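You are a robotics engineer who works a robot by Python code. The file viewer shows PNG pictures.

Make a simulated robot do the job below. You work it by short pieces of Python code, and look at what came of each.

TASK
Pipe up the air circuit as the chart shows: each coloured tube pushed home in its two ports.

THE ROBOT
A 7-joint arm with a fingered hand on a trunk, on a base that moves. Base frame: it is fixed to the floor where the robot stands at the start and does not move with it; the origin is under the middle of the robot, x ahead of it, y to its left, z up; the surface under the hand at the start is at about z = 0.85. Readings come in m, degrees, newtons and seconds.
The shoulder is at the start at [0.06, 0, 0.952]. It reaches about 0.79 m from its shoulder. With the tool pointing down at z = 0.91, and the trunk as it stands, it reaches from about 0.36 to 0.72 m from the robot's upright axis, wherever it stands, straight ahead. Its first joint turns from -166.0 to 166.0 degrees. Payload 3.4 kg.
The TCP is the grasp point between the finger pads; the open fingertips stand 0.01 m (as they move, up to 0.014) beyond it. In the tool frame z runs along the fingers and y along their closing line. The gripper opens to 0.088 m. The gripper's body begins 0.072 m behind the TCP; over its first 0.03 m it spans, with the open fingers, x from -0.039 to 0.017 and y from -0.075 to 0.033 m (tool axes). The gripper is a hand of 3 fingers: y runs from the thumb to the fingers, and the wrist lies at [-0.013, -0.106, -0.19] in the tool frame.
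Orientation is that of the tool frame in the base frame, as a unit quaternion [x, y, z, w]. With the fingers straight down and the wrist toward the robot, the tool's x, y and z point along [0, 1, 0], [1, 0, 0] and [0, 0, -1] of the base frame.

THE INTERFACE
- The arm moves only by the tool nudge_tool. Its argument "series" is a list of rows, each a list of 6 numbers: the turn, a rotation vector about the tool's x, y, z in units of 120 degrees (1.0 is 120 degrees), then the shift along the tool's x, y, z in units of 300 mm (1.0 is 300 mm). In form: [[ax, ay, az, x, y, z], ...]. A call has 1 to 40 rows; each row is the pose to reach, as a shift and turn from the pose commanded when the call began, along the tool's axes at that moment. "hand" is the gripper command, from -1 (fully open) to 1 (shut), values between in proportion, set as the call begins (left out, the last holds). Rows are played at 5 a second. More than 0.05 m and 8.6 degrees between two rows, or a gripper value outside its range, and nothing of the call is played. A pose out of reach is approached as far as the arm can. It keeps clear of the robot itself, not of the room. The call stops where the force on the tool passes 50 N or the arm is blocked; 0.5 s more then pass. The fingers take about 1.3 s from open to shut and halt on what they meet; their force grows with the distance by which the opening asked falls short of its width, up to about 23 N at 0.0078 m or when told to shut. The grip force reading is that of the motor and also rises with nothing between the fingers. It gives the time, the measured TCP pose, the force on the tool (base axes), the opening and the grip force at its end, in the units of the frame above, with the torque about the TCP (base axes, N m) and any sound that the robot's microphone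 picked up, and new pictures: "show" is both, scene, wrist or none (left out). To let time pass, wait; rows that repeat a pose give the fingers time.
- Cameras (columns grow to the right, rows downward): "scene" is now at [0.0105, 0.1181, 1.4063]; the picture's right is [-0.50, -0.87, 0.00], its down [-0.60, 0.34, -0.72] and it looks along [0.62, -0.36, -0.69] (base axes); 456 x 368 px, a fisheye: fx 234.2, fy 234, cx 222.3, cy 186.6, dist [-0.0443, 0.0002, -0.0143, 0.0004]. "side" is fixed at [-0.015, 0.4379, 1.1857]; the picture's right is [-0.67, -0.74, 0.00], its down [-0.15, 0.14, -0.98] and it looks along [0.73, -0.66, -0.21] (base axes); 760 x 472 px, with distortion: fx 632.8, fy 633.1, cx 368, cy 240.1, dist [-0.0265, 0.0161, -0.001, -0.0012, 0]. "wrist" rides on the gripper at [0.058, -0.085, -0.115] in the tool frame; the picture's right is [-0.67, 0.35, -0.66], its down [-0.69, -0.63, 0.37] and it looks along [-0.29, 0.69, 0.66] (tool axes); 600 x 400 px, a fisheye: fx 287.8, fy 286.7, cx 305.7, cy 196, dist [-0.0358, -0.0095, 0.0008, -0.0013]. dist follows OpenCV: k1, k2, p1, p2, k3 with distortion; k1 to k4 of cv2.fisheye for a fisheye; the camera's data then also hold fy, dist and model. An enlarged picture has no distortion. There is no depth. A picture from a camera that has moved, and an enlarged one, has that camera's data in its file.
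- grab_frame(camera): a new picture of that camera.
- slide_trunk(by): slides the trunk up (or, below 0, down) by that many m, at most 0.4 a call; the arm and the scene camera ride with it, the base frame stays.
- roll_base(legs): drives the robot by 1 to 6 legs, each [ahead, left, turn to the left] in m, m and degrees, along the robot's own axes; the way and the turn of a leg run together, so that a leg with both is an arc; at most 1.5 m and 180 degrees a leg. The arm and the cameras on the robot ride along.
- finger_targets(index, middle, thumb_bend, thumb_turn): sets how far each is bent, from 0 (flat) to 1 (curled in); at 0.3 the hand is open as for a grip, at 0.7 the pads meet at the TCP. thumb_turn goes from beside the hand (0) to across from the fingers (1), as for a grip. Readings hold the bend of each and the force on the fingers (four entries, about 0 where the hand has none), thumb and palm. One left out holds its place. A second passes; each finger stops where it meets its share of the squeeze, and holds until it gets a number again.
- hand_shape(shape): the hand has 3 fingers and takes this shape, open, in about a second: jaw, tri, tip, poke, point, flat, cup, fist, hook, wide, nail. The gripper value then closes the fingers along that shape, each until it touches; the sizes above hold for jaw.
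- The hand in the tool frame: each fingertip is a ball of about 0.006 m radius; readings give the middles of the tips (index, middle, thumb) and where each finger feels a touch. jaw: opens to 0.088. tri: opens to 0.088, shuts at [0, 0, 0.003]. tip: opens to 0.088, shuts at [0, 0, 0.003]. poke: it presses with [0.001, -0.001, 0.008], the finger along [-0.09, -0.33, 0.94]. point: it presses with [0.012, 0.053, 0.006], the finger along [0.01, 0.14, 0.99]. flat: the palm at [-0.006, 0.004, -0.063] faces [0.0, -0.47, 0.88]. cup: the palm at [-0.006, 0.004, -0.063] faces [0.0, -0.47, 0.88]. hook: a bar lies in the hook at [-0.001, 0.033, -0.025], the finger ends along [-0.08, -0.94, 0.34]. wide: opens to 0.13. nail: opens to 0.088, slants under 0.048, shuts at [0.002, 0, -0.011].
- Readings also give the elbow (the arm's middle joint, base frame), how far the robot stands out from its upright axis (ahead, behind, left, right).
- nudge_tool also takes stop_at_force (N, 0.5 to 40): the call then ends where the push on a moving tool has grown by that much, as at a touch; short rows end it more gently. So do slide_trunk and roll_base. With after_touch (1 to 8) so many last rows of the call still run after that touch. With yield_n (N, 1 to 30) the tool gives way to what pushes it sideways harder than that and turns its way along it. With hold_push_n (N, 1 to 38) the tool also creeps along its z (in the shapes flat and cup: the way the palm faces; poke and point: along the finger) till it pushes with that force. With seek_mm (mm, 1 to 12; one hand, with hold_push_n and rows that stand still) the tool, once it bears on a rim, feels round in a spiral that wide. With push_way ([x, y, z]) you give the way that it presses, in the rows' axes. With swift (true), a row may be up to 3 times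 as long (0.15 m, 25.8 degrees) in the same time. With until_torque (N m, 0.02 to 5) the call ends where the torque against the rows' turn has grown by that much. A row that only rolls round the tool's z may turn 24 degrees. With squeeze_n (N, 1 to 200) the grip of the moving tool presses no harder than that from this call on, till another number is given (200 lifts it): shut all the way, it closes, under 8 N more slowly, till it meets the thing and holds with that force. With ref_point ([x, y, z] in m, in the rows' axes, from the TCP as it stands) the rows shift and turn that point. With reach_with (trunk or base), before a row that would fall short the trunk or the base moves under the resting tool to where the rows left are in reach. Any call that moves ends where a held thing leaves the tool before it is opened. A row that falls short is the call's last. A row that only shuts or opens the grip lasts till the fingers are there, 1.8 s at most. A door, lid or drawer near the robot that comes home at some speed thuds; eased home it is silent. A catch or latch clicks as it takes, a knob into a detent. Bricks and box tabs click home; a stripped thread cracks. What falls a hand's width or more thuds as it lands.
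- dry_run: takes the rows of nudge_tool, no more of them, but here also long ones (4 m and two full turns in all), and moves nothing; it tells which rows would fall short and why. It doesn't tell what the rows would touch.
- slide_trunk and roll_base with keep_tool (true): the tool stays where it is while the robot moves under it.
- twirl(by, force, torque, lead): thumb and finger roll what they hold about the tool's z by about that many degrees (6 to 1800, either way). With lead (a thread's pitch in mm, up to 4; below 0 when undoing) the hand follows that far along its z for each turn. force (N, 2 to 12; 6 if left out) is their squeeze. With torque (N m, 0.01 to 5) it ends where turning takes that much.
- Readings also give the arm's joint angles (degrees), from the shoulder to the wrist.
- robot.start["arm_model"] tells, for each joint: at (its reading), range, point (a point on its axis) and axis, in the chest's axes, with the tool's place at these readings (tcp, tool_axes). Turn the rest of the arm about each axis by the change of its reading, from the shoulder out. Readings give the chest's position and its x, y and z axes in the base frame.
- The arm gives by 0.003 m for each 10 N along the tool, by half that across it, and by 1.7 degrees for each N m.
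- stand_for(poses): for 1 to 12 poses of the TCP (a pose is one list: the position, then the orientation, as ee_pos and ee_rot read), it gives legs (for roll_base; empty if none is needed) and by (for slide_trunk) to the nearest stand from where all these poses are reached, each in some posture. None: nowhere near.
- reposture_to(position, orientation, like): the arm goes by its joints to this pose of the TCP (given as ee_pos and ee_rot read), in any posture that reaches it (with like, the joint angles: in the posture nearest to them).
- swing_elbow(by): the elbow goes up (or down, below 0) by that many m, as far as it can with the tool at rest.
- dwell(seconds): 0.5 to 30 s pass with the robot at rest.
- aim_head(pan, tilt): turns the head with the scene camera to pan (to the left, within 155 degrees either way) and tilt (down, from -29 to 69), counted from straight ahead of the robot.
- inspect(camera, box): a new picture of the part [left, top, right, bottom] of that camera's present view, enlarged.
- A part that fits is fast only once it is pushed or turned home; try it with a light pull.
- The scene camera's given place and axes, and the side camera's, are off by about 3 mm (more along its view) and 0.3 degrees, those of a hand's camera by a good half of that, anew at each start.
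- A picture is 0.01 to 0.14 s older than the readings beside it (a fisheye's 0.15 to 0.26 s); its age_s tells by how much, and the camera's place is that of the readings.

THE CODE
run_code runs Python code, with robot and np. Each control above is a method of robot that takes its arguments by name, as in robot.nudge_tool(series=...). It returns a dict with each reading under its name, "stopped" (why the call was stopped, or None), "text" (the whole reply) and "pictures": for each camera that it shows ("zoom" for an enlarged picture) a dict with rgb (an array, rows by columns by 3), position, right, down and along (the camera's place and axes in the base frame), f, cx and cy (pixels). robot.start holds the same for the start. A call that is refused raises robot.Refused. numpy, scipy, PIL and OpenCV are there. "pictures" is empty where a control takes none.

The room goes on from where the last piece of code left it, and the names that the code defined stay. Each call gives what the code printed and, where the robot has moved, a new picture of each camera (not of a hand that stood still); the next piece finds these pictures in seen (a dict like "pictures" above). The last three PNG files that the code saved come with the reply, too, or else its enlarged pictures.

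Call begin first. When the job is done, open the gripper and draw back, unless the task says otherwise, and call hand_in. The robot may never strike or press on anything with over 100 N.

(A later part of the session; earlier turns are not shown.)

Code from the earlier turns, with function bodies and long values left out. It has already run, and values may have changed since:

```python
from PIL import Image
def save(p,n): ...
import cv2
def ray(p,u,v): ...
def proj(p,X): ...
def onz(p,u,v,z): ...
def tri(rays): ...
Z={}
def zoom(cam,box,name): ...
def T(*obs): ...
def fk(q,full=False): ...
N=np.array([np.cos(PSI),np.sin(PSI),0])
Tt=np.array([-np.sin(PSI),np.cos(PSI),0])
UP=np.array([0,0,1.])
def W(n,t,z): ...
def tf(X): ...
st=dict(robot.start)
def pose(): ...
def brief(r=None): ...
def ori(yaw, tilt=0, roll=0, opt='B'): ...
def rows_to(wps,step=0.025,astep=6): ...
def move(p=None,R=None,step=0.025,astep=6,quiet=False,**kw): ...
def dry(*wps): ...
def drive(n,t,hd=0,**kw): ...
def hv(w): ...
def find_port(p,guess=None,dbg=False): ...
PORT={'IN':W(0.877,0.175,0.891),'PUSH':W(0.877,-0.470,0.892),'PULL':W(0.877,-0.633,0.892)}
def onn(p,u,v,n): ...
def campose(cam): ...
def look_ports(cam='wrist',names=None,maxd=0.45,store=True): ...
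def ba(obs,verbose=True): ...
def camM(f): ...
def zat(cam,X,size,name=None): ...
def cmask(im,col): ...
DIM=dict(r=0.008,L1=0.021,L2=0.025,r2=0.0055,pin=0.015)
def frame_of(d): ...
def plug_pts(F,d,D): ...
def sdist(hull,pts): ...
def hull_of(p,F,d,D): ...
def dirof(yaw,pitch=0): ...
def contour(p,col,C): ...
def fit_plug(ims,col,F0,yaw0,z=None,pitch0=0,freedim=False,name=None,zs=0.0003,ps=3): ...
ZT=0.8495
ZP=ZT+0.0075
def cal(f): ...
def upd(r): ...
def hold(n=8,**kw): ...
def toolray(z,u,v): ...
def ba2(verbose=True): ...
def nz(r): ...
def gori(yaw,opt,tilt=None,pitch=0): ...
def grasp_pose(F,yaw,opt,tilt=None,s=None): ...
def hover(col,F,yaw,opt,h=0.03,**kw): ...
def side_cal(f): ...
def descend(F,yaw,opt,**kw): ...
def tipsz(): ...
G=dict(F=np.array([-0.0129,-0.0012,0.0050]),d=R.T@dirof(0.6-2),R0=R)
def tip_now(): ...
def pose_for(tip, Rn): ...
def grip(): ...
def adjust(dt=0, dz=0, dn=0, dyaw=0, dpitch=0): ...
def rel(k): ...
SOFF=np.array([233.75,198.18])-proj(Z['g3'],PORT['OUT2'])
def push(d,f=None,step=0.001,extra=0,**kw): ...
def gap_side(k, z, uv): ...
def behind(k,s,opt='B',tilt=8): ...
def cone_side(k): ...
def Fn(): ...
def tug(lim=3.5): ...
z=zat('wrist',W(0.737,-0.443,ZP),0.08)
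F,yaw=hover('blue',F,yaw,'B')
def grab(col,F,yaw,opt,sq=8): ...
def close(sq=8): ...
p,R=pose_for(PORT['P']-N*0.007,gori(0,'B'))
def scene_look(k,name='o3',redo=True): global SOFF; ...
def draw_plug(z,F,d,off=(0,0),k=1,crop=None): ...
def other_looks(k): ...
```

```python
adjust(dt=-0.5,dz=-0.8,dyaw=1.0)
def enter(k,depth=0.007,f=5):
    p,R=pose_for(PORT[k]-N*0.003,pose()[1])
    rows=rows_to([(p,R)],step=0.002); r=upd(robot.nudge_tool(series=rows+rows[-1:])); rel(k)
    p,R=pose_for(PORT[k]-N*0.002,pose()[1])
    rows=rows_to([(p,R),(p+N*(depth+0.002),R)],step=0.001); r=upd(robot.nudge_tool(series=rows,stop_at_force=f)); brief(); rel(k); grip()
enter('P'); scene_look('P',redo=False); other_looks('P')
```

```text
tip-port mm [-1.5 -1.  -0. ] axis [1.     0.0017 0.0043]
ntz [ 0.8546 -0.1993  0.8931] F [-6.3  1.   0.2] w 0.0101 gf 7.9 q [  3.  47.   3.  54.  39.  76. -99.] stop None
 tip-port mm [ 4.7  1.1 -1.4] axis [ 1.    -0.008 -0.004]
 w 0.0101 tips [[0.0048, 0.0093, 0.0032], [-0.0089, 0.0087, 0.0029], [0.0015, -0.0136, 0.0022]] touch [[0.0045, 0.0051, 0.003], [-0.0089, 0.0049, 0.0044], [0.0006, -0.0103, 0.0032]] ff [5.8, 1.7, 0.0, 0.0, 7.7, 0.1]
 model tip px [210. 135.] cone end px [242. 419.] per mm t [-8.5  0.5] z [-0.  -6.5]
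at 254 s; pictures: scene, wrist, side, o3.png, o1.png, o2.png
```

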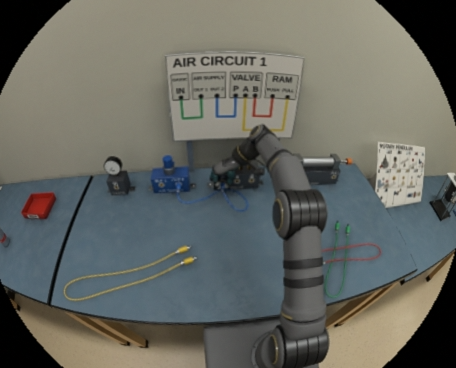

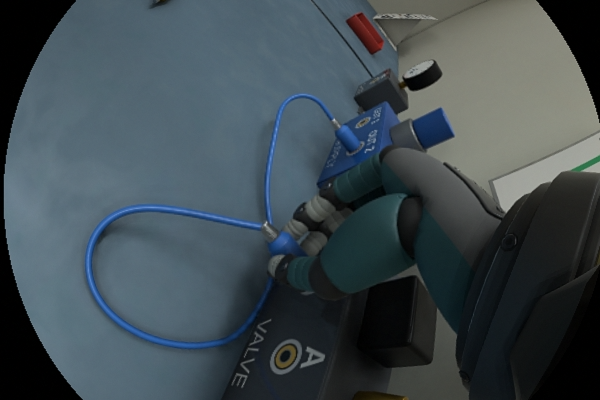

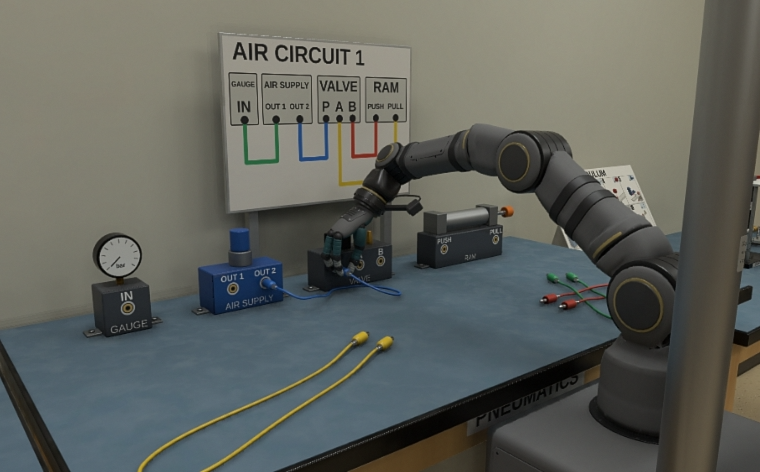

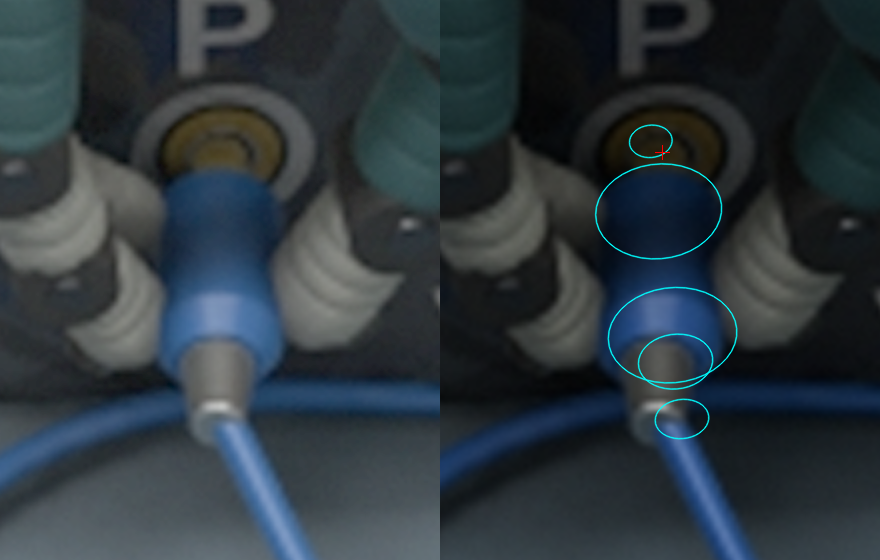

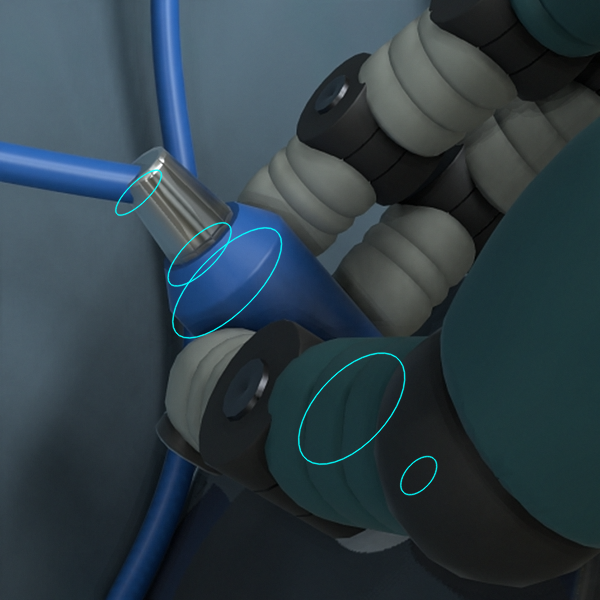

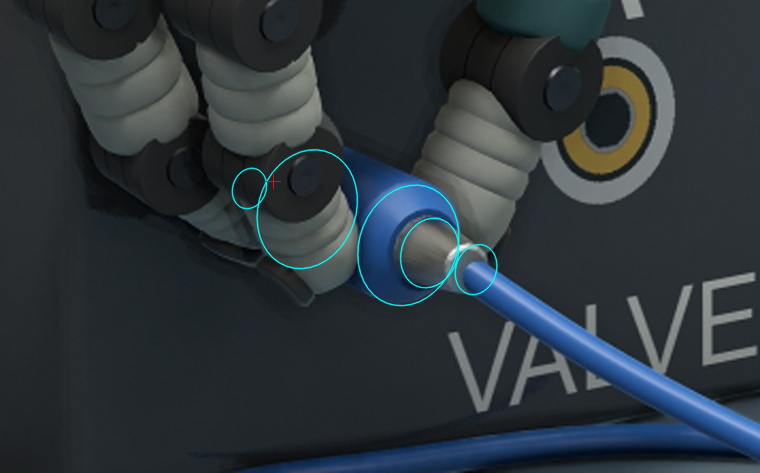

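```python
push(-Tt*0.0027+UP*0.0005,extra=1)
hold(4,hand=1,squeeze_n=18)
scene_look('P',redo=False); other_looks('P')
```

```text
ntz [ 0.8551 -0.2018  0.8943] F [-5.   0.7  0.4] w 0.0099 gf 7.5 q [  3.  47.   3.  54.  39.  77. -99.] stop None
ntz [ 0.8558 -0.2037  0.8965] F [-4.9 -0.3  0.4] w 0.0075 gf 18.4 q [  3.  47.   3.  54.  39.  77. -99.] stop None
 tips [[0.0111, 0.0054, 0.0036], [-0.0084, 0.0091, 0.003], [-0.0012, -0.0129, 0.0018]] touch [[0.0086, 0.0039, 0.0029], [-0.01, 0.0057, 0.0043], [-0.0008, -0.0089, 0.0028]] ff [11.3, 6.2, 0.0, 0.0, 17.7, 0.0]
 model tip px [246. 105.] cone end px [280. 386.] per mm t [-8.5  0.5] z [ 0.  -6.5]
at 256 s; pictures: scene, wrist, side, o3.png, o1.png, o2.png
```

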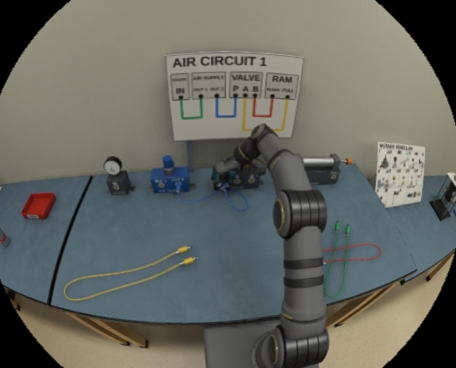

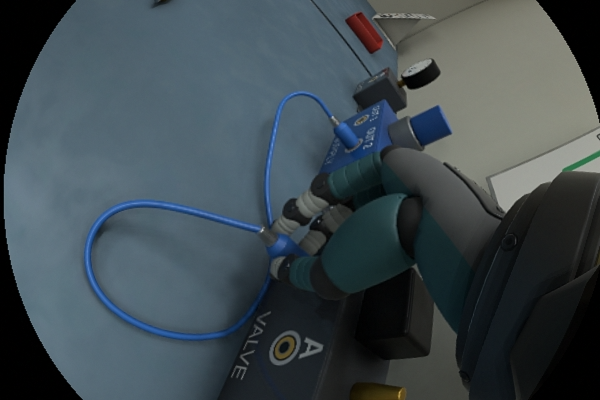

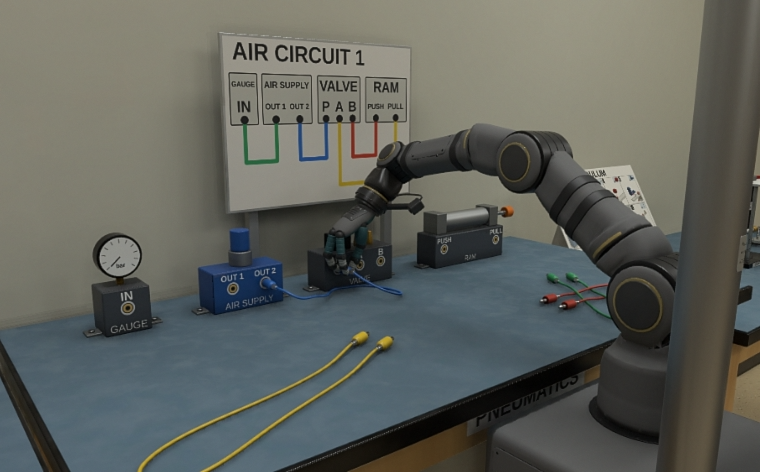

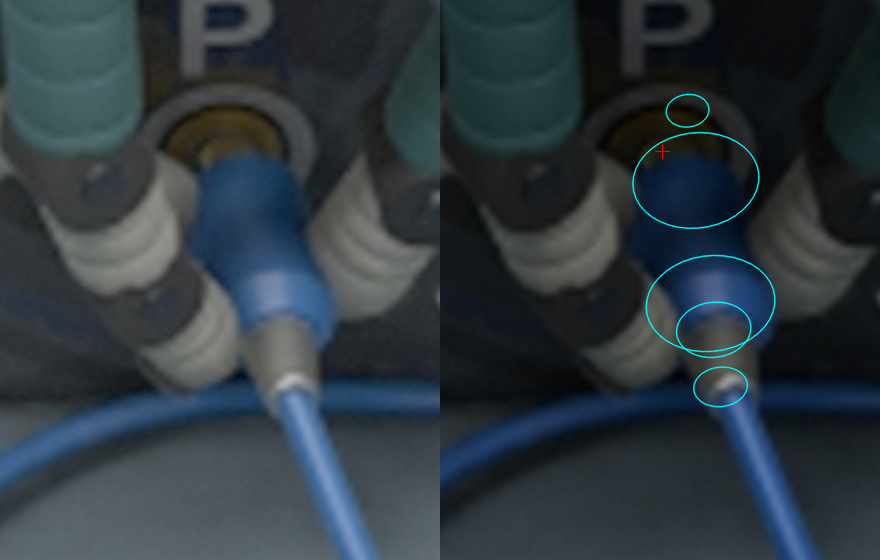

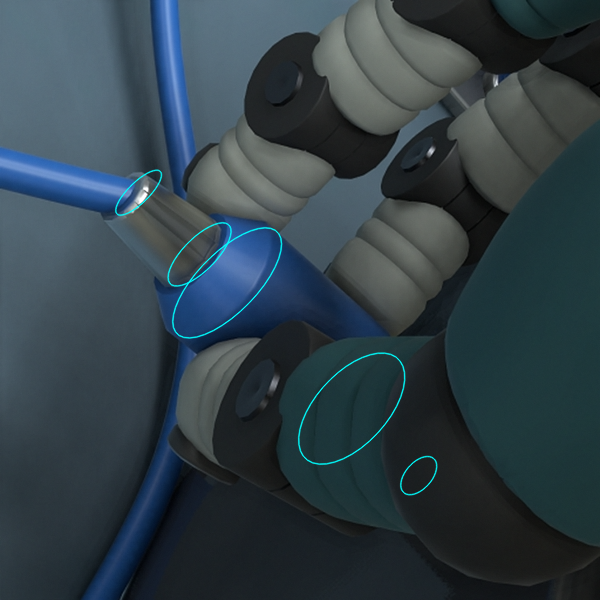

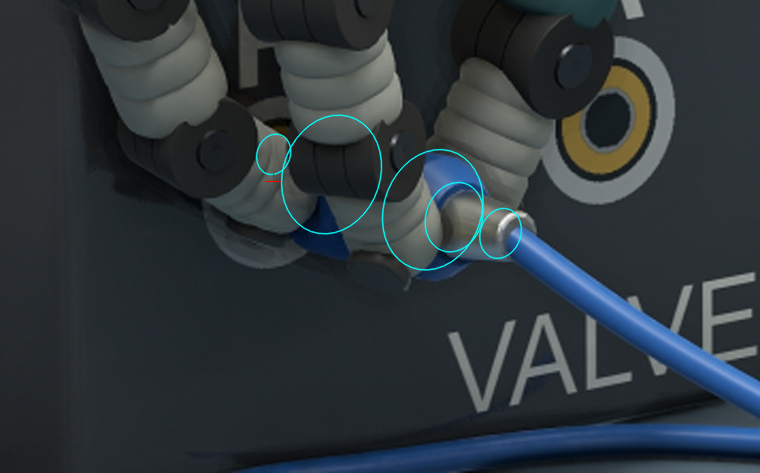

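```python
def press(tz,n=7,lim=20,step=0.002,gain=0.5):
    # push along the port axis, steering the TCP to the line (t,z)
    for i in range(n):
        p,R=pose(); e=np.array(tz)-tf(p)[1:]; e=np.clip(gain*e,-0.0012,0.0012)
        r=push(N*step+Tt*e[0]+UP*e[1],extra=1)
        if 'snap' in r['text'] or 'click' in r['text']: return True
        if r['stopped'] or Fn()<-lim: break
    return False
push(Tt*0.0012-UP*0.0015,extra=1)
ok=press((-0.2025,0.8945),n=6,lim=17); grip(); print(ok)
scene_look('P',redo=False); other_looks('P')
```

```text
ntz [ 0.8561 -0.2018  0.8945] F [-3.6 -0.7  1.3] w 0.0075 gf 17.8 q [  3.  47.   3.  54.  39.  76. -99.] stop None
ntz [ 0.8588 -0.2013  0.8945] F [-4.7  3.5  1.1] w 0.0083 gf 17.9 q [  3.  48.   3.  52.  39.  77. -99.] stop None
ntz [ 0.8611 -0.2026  0.8943] F [-2.7  0.5  1.6] w 0.0081 gf 18.0 q [  3.  49.   3.  51.  39.  77. -99.] stop None
ntz [ 0.8622 -0.202   0.8931] F [-3.4 -0.3  3.3] w 0.008 gf 18.3 q [  3.  50.   3.  50.  39.  78. -98.] stop None
ntz [ 0.8617 -0.202   0.8936] F [-8.1  1.2  0.5] w 0.0081 gf 18.2 q [  3.  50.   3.  49.  38.  78. -98.] stop None
ntz [ 0.863  -0.2013  0.8945] F [-11.4   1.6   2.8] w 0.008 gf 17.6 q [  3.  51.   3.  48.  38.  78. -98.] stop None
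ntz [ 0.8654 -0.2025  0.8955] F [-14.7   0.5   1.3] w 0.0074 gf 17.6 q [  3.  51.   3.  47.  38.  79. -98.] stop None
 w 0.0074 tips [[0.0074, 0.0078, 0.0028], [-0.0078, 0.0086, 0.0026], [0.0034, -0.0138, 0.0015]] touch [[0.007, 0.0043, 0.0038], [-0.0079, 0.0058, 0.0036], [0.0027, -0.0105, 0.0033]] ff [13.3, 6.1, 0.0, 0.0, 16.1, 0.0]
False
 model tip px [228.  60.] cone end px [262. 335.] per mm t [-8.4  0.4] z [ 0.  -6.5]
at 263 s; pictures: scene, wrist, side, o3.png, o1.png, o2.png
```

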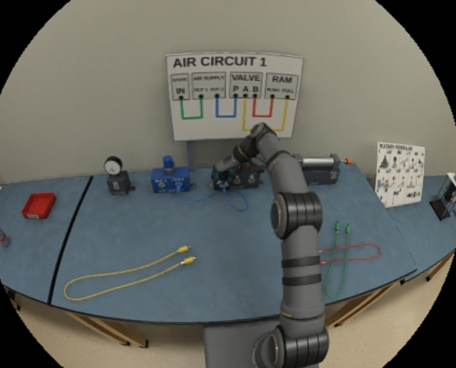

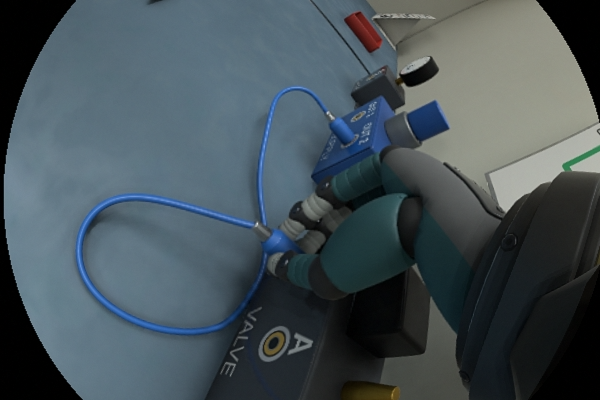

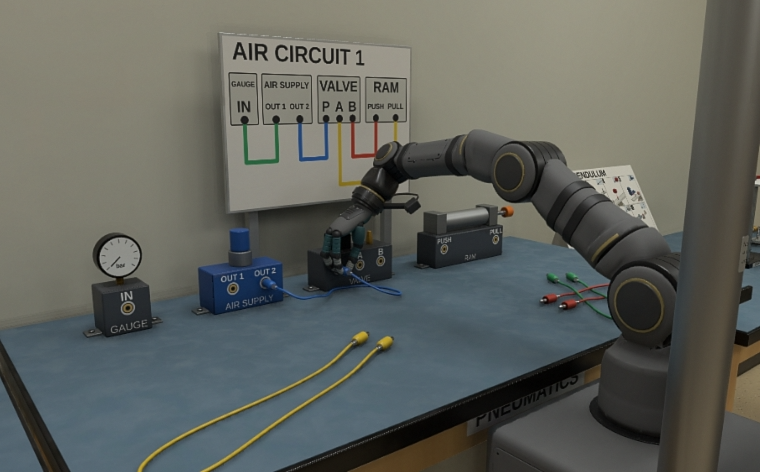

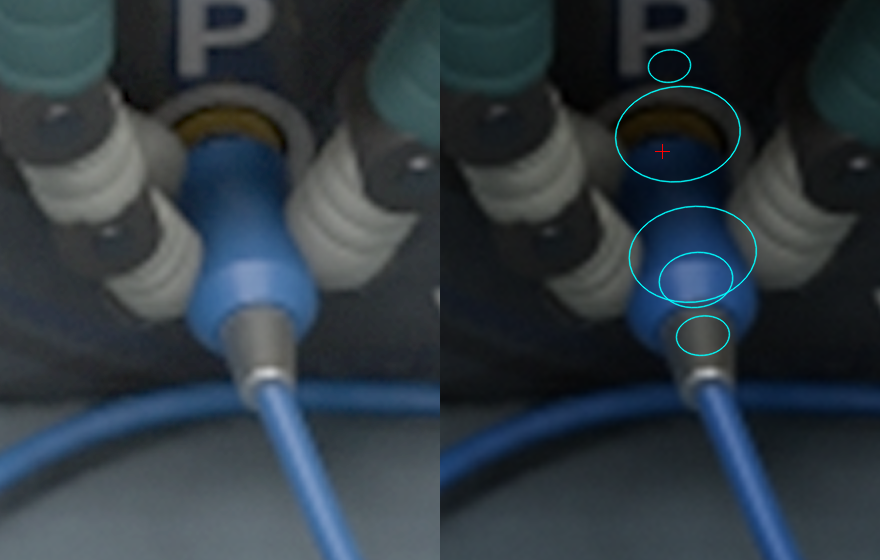

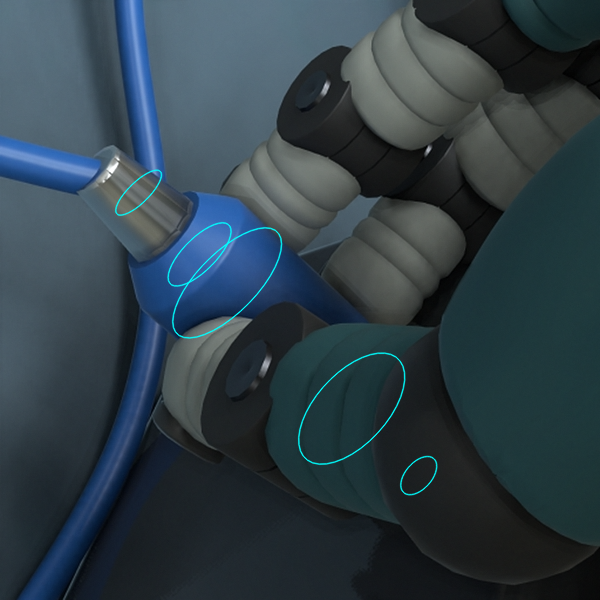

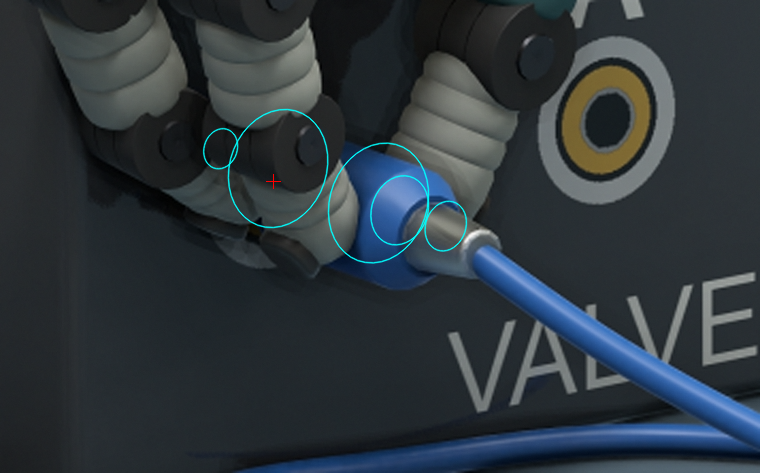

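```python
def unload(lim=2.0):
    for i in range(4):
        if Fn()>-lim: break
        push(max(-0.006,Fn()*0.00036),step=0.002,extra=1)
def let_go(k,w=0.026):
    unload(); hold(6,hand=hv(w))
    p,R=pose(); move(p-N*0.008+UP*0.012,None,step=0.005,quiet=True); p,R=pose(); move(p+UP*0.025-N*0.012,None,step=0.01)
let_go('P')
upd(robot.hand_shape(shape='tri')); hold(4,hand=hv(0.026))
p,R=behind('P',0.027,tilt=45); print(dry((p+UP*0.03,R),(p,R)))
move(p+UP*0.035-N*0.01,R)
zat('side',PORT['P']-N*0.02,0.09,'g2'); zat('wrist',PORT['P']-N*0.025,0.07,'g1');
```

```text
ntz [ 0.8619 -0.2014  0.8956] F [-5.4  1.8  3.3] w 0.0074 gf 18.6 q [  3.  50.   3.  49.  38.  78. -98.] stop None
ntz [ 0.8608 -0.2016  0.8945] F [-4.4  1.3  2.2] w 0.0084 gf 18.1 q [  3.  49.   3.  51.  38.  78. -99.] stop None
ntz [ 0.8593 -0.2027  0.8944] F [-2.7  1.4  2.6] w 0.0079 gf 18.2 q [  3.  49.   4.  52.  39.  77. -99.] stop None
ntz [ 0.859  -0.2029  0.8944] F [-1.3  1.5  2.5] w 0.0079 gf 18.1 q [  3.  48.   4.  52.  39.  77. -99.] stop None
ntz [ 0.8598 -0.2024  0.8948] F [ 0.5 -0.4  0.3] w 0.0264 gf 0.1 q [  3.  48.   4.  52.  39.  77. -99.] stop None
 tips [[0.0051, 0.0193, 0.0038], [-0.0095, 0.0194, 0.0028], [0.0004, -0.0208, 0.0021]] touch None ff [0.0, 0.0, 0.0, 0.0, 0.1, 0.0]
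ntz [ 0.8393 -0.2024  0.9304] F [-0.1 -0.7  0.5] w 0.0264 gf 0.1 q [  4.  41.   4.  57.  38.  78. -98.] stop None
ntz [ 0.8393 -0.2024  0.9304] F [-1.1 -1.   1.1] w 0.0259 gf 0.1 q [  4.  41.   4.  57.  38.  78. -98.] stop None
 tips [[0.0079, 0.019, 0.004], [-0.0071, 0.019, 0.0035], [-0.0003, -0.0191, 0.0021]] touch None ff [0.1, 0.0, 0.0, 0.1, 0.0, 0.0]
every row is in reach
fingertips at the last pose, as now bent (base frame): [[0.826, -0.257, 0.884], [0.837, -0.257, 0.895], [0.828, -0.295, 0.891]]
ntz [ 0.8372 -0.2039  0.9276] F [-0.   0.5  0. ] w 0.0264 gf 0.0 q [  14.   16.   15.  103.   66.   37. -154.] stop None
at 276 s; pictures: scene, wrist, side, g2.png, g1.png
```

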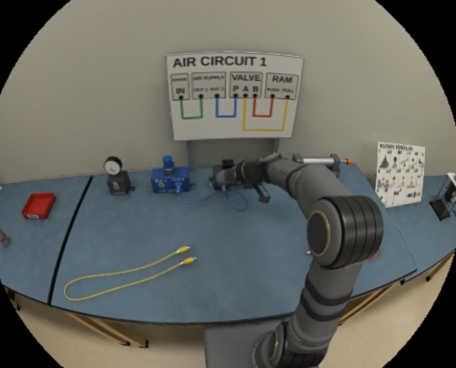

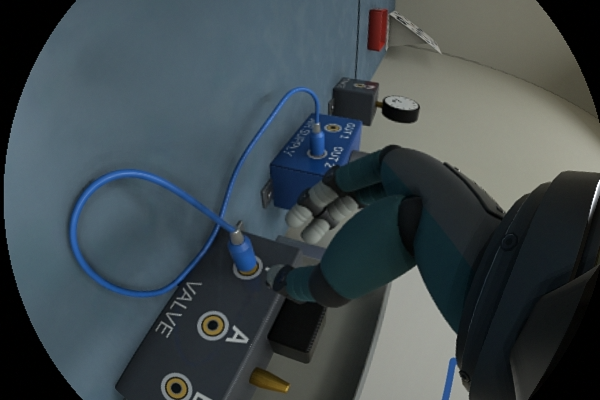

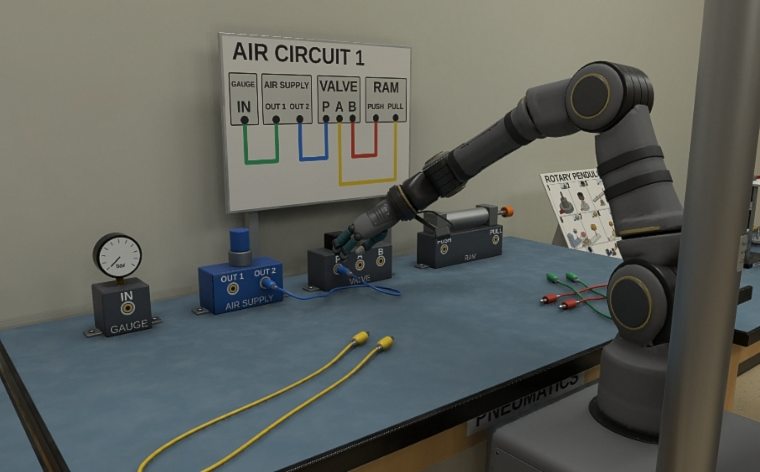

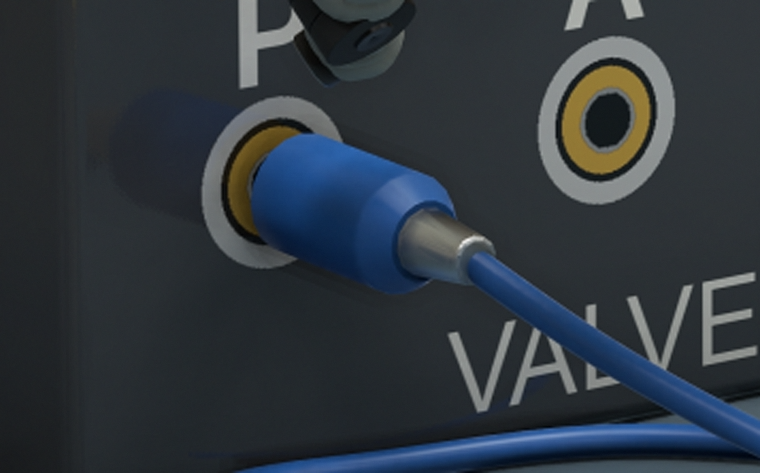

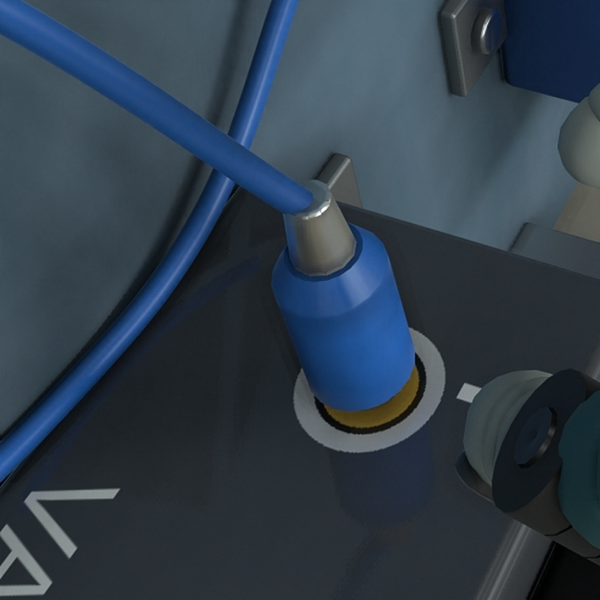

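```python
def seat(k,s=0.026,tilt=45,opt='B',n=9,lim=24):
    p,R=behind(k,s,opt=opt,tilt=tilt); move(p,R,step=0.004,stop_at_force=3)
    if st['stopped']: return None
    move(p,R,quiet=True) if np.linalg.norm(pose()[0]-p)>0.0012 else None
    hold(7,hand=1,squeeze_n=22)
    ok=press(tf(p)[1:],n=n,lim=lim); grip(); print('snap',ok); return ok
ok=seat('P')
zat('side',PORT['P']-N*0.02,0.09,'g2'); zat('wrist',PORT['P']-N*0.025,0.07,'g1');
```

```text
ntz [ 0.852  -0.2037  0.8923] F [ 0.3  0.  -0.6] w 0.0264 gf 0.0 q [  15.   23.   16.  102.   69.   35. -160.] stop None
ntz [ 0.8488 -0.2026  0.8914] F [-3.2  1.2  0.1] w 0.0061 gf 21.7 q [  15.   22.   16.  103.   70.   35. -161.] stop None
 tips [[0.0071, 0.005, 0.0044], [-0.0068, 0.0088, 0.0029], [-0.0009, -0.0127, 0.0025]] touch [[0.0061, 0.0028, 0.0033], [-0.0067, 0.0058, 0.0051], [0.0001, -0.0078, 0.0017]] ff [10.2, 13.4, 0.0, 0.1, 18.0, 0.0]
ntz [ 0.8484 -0.2026  0.8913] F [-6.2  1.5  0.3] w 0.0055 gf 21.7 q [  15.   22.   16.  103.   70.   35. -161.] stop None
ntz [ 0.8511 -0.2015  0.891 ] F [-9.5  1.  -0.1] w 0.0063 gf 21.8 q [  15.   23.   16.  102.   70.   35. -161.] stop None
ntz [ 0.8515 -0.2016  0.8914] F [-12.8   2.6   0.2] w 0.0063 gf 22.2 q [  15.   23.   16.  102.   70.   35. -160.] stop None
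ntz [ 0.8518 -0.2021  0.8904] F [-15.9   1.4  -0.5] w 0.006 gf 22.0 q [  15.   24.   16.  101.   69.   35. -160.] stop None
>> heard: snap
ntz [ 0.8557 -0.2042  0.8923] F [-10.7   1.1   1. ] w 0.0053 gf 22.5 q [  15.   24.   16.  100.   69.   35. -160.] stop None
 w 0.0053 tips [[0.0095, 0.0064, 0.0028], [-0.0066, 0.0099, 0.0044], [0.0005, -0.01, 0.0024]] touch [[0.0061, 0.0036, 0.0038], [-0.0061, 0.0065, 0.0056], [-0.0007, -0.0068, 0.0016]] ff [10.4, 19.6, 0.0, 0.1, 20.4, 0.0]
snap True
at 286 s; pictures: scene, wrist, side, g2.png, g1.png
```

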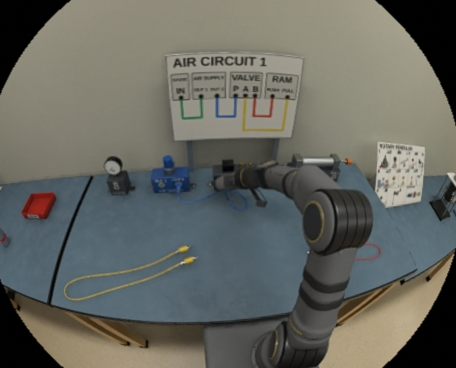

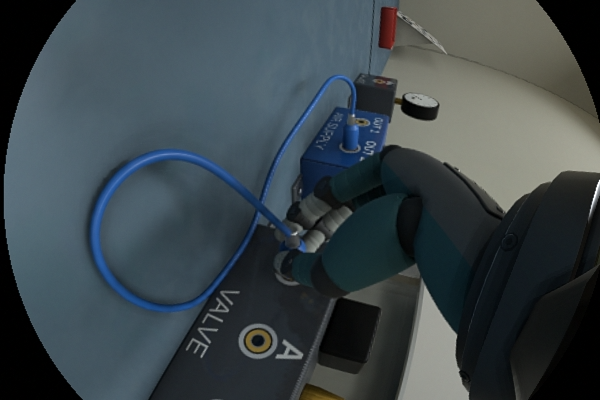

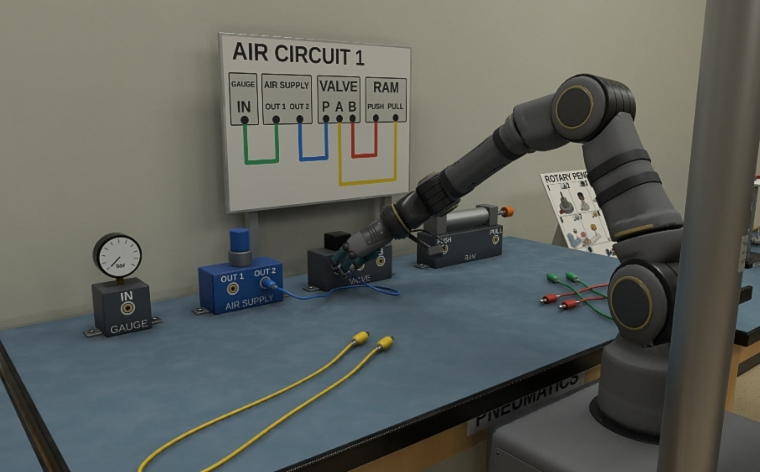

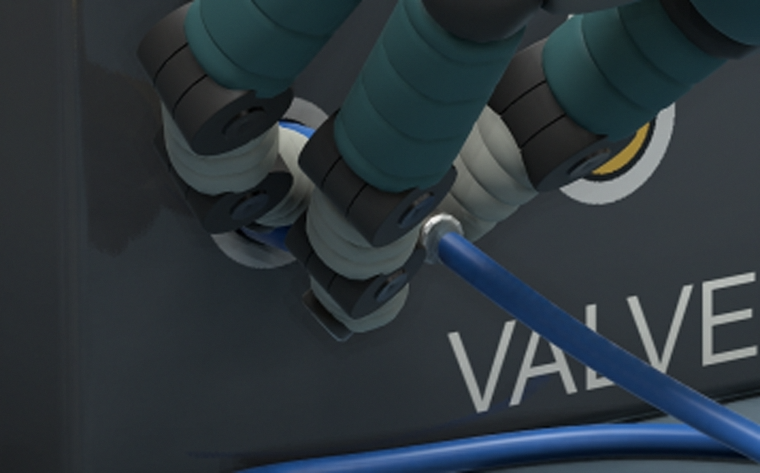

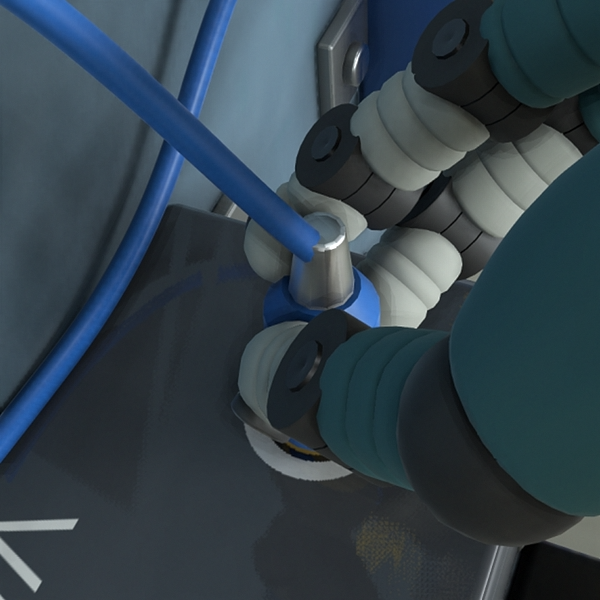

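```python
def finish(k):
    push(0.0015,extra=1)
    unload(3.0)
    for i in range(6):
        if Fn()>2.5: break
        push(-0.0013,extra=1)
    print('pull held',round(Fn(),1))
    hold(6,hand=hv(0.026))
    p,R=pose(); move(p-N*0.006+UP*0.014,None,step=0.005,quiet=True); p,R=pose(); move(p+UP*0.035-N*0.012,None,step=0.01)
    z=zat('side',PORT[k]-N*0.02,0.09,'g2'); zat('wrist',PORT[k]-N*0.02,0.07,'g1')
finish('P')
```

```text
ntz [ 0.8558 -0.2043  0.8918] F [-15.3   1.1   0.6] w 0.0057 gf 21.4 q [  14.   24.   16.  100.   69.   35. -160.] stop None
ntz [ 0.8551 -0.2041  0.8914] F [-5.1  3.5 -0.5] w 0.006 gf 21.8 q [  15.   24.   16.  101.   69.   35. -160.] stop None
ntz [ 0.8546 -0.2042  0.8913] F [-0.   3.7  0.9] w 0.006 gf 22.2 q [  15.   23.   16.  101.   70.   35. -161.] stop None
ntz [ 0.8553 -0.2037  0.8917] F [1.8 4.1 1.6] w 0.006 gf 21.7 q [  15.   23.   16.  101.   70.   35. -161.] stop None
ntz [ 0.8551 -0.2038  0.8916] F [4.  4.3 0.5] w 0.006 gf 21.9 q [  15.   23.   16.  102.   70.   35. -161.] stop None
pull held 4.0
ntz [ 0.8535 -0.2056  0.8904] F [0.4 0.3 0. ] w 0.0268 gf 0.1 q [  15.   23.   16.  102.   70.   35. -161.] stop None
 tips [[0.0071, 0.019, 0.0032], [-0.0061, 0.0193, 0.0036], [-0.0008, -0.0211, 0.0022]] touch None ff [0.0, 0.1, 0.1, 0.0, 0.1, 0.0]
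ntz [ 0.8327 -0.2073  0.9402] F [ 0.5  0.  -0.4] w 0.0268 gf 0.1 q [  15.   15.   15.  104.   65.   39. -152.] stop None
at 296 s; pictures: scene, wrist, side, g2.png, g1.png
```

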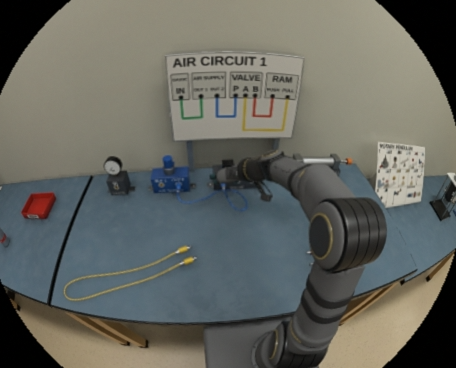

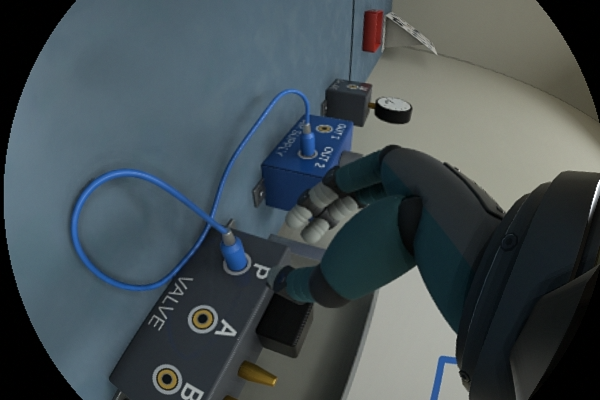

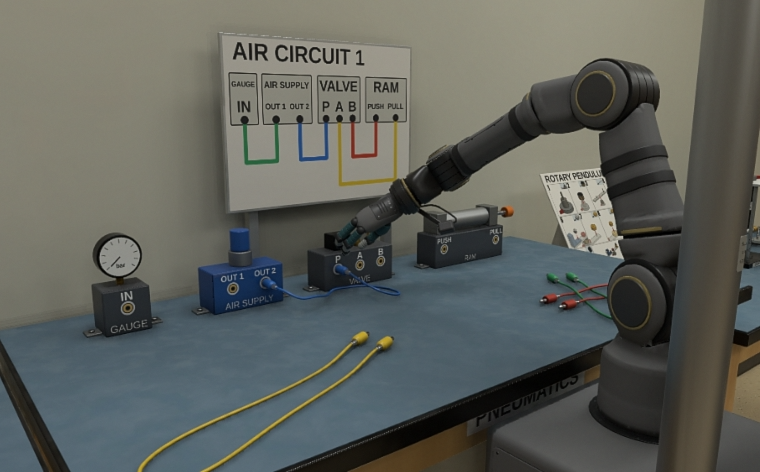

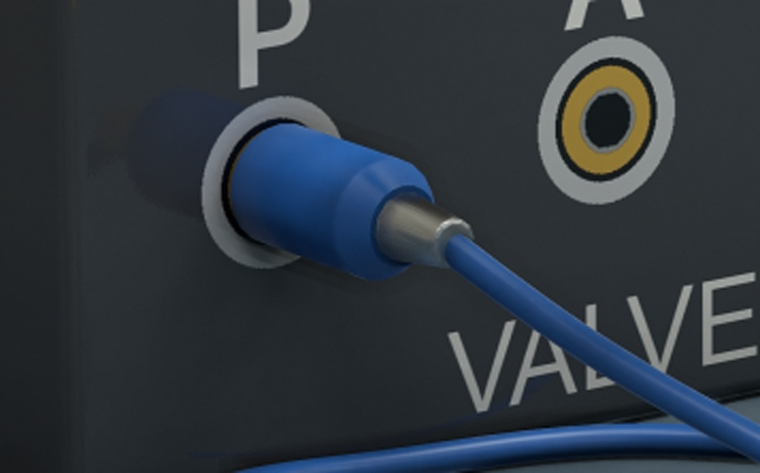

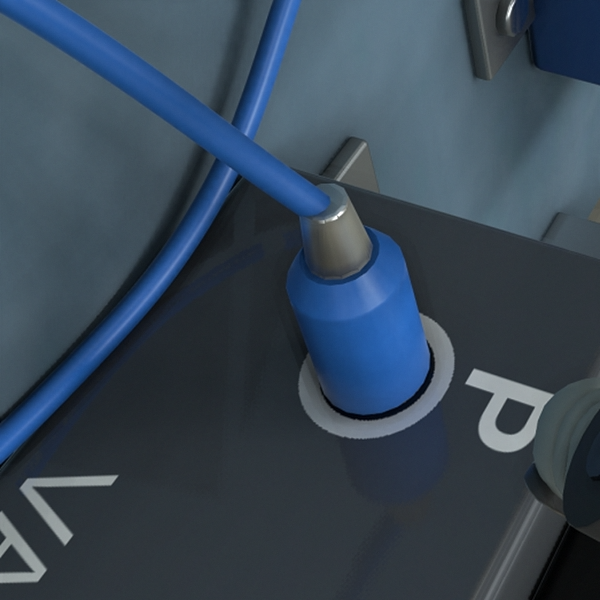

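```python
move(W(0.76,-0.25,0.99),ori(-60,10)); upd(robot.hand_shape(shape='jaw'))
move(W(0.70,-0.40,1.02),ori(-90,0),hand=hv(0.03))
drive(0.13,-0.33); drive(0.12,-0.48); brief()
def ortho(z,n0,n1,t0,t1,ppm=2000,zp=ZT+0.003,grid=0.05):
    ns=np.arange(n1,n0,-1/ppm); ts=np.arange(t1,t0,-1/ppm); TT,NN=np.meshgrid(ts,ns)
    X=NN[...,None]*N+TT[...,None]*Tt+zp*UP; u=proj(z,X.reshape(-1,3)).reshape(*NN.shape,2).astype(np.float32)
    im=cv2.remap(z['rgb'],u[...,0],u[...,1],cv2.INTER_CUBIC)
    for g in np.arange(np.ceil(n0/grid)*grid,n1,grid):
        y=int((n1-g)*ppm); cv2.putText(im,'%.2f'%g,(2,y+4),0,0.4,(255,255,255),1)
        for h in np.arange(np.ceil(t0/grid)*grid,t1,grid): cv2.drawMarker(im,(int((t1-h)*ppm),y),(255,255,255),cv2.MARKER_CROSS,5)
    for h in np.arange(np.ceil(t0/grid)*grid,t1,grid): cv2.putText(im,'%.2f'%h,(int((t1-h)*ppm)-18,12),0,0.4,(255,255,255),1)
    return im
move(W(0.70,-0.66,1.0),ori(-90,-20))
def top(n0,n1,t0,t1,cam='wrist',name='top',ppm=None):
    z=zat(cam,W((n0+n1)/2,(t0+t1)/2,ZT),max(n1-n0,t1-t0)*1.1); Z[name]=z
    if cam=='side': z=side_cal(z)
    Image.fromarray(ortho(z,n0,n1,t0,t1,ppm or 900/max(n1-n0,t1-t0))).save(name+'.png')
top(0.40,0.72,-0.76,-0.40)
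```

```text
ntz [ 0.7608 -0.2466  0.9915] F [ 0.7 -0.7  0.1] w 0.0268 gf 0.1 q [  6.  -1.  10. 104.  12.  41. -36.] stop None
ntz [ 0.697  -0.4023  1.019 ] F [-0.4 -0.4  0.1] w 0.0293 gf 0.0 q [ 18. -12.  -4. 109.  16.  49. -29.] stop None
base [ 0.1321 -0.3267] -4.8 None
base [ 0.1217 -0.4806] -4.8 None
ntz [ 0.5552 -0.5788  1.0202] F [-0.3  0.6  0.6] w 0.0293 gf 0.0 q [ 18. -12.  -4. 109.  16.  49. -29.] stop None
ntz [ 0.7014 -0.6605  0.9984] F [-0.8 -1.5  0.4] w 0.0293 gf 0.0 q [ 27.  35.  -8.  56.  41.  69. -34.] stop None
at 307 s; pictures: scene, wrist, side, top.png
```

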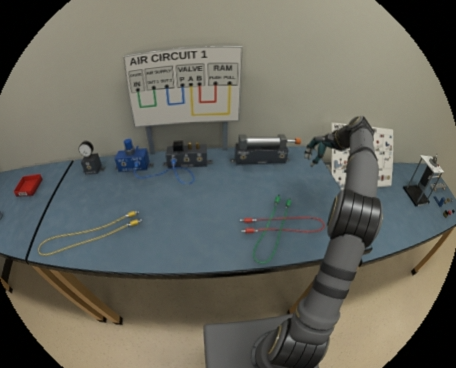

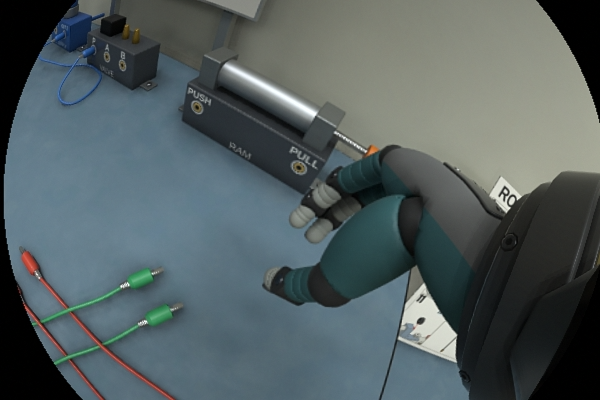

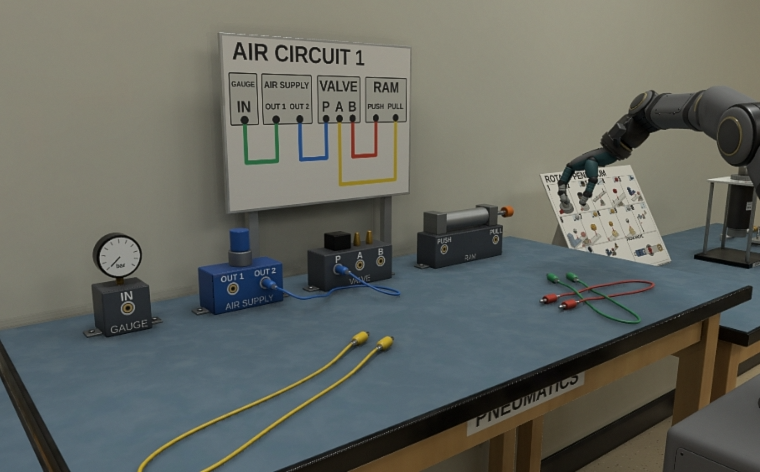

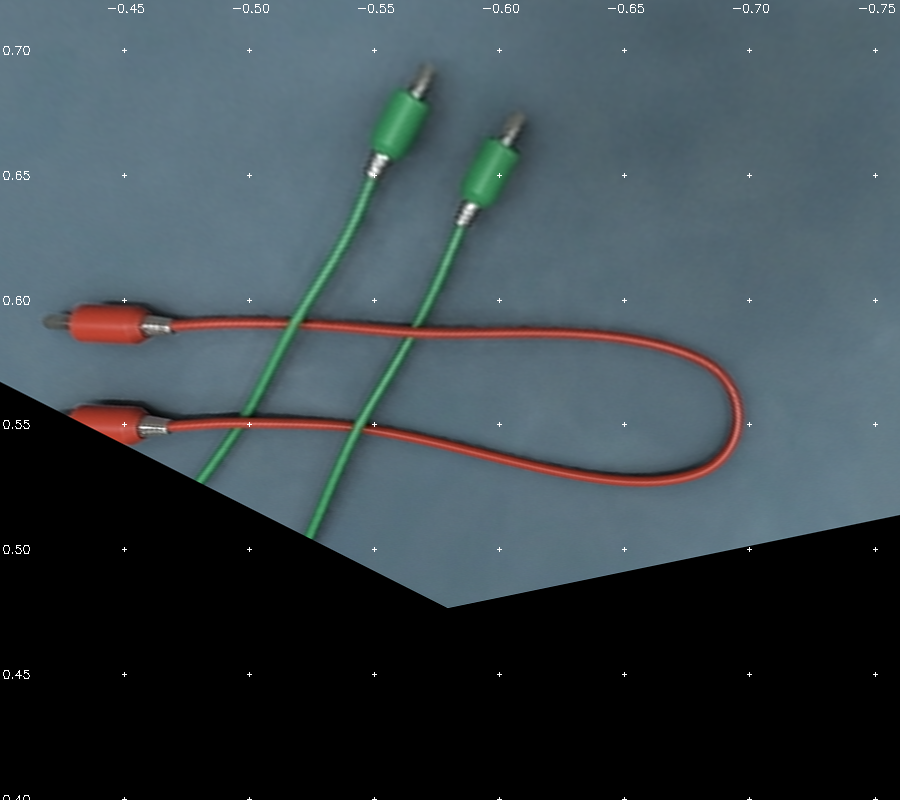

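```python
drive(0.17,-0.48)
F,yaw=W(0.682,-0.565,ZP),-24
p,R=grasp_pose(F,yaw,'B'); move(p+UP*0.07,R,hand=hv(0.029))
F,yaw=hover('green',F,yaw,'B')
def grasp_pose(F,yaw,opt,tilt=None,s=None):
    if s is None: s=0.0138 if opt=='B' else 0.0100
    R=gori(yaw,opt,tilt); p=F-dirof(yaw)*s-R@np.array([0,-0.0006,0.003])
    p[2]=ZT+0.0115
    return p,R
grab('green',F,yaw,'B')
```

```text
base [ 0.1692 -0.4817] -5.0 None
ntz [ 0.669 -0.556  0.931] F [-0.4 -0.2  0.1] w 0.0293 gf 0.1 q [  30.   20.    7.   90.   41.   70. -106.] stop None
ntz [ 0.6732 -0.5636  0.8913] F [ 0.7 -0.1 -0.1] w 0.0293 gf 0.0 q [  31.   24.    7.   91.   42.   66. -111.] stop None
F [ 0.6791 -0.5677  0.8572] yaw -28.3 pitch -0.1 cost 2.9 
ntz [ 0.6686 -0.5613  0.8621] F [2.2 0.4 1.2] w 0.0295 gf 0.1 q [  31.   23.    7.   98.   44.   59. -112.] stop stopped in row 11: the force on the tool changed by as much as was asked; the commanded pose now lies on the row's line, as far along as the tool got
 tips [[0.0056, 0.0213, 0.0025], [-0.009, 0.0212, 0.0036], [-0.0002, -0.0207, 0.0032]] touch [None, None, [0.0031, -0.0241, 0.0095]] ff [0.0, 0.1, 0.1, 0.0, 1.3, 0.1]
F [ 0.6791 -0.5684  0.8578] yaw -28.7 pitch -0.0 cost 7.8 
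 F in tool [-0.0121 -0.0014  0.0055] yaw -28.671424452845397
at 316 s; pictures: scene, wrist, side, hv.png, g0.png
```

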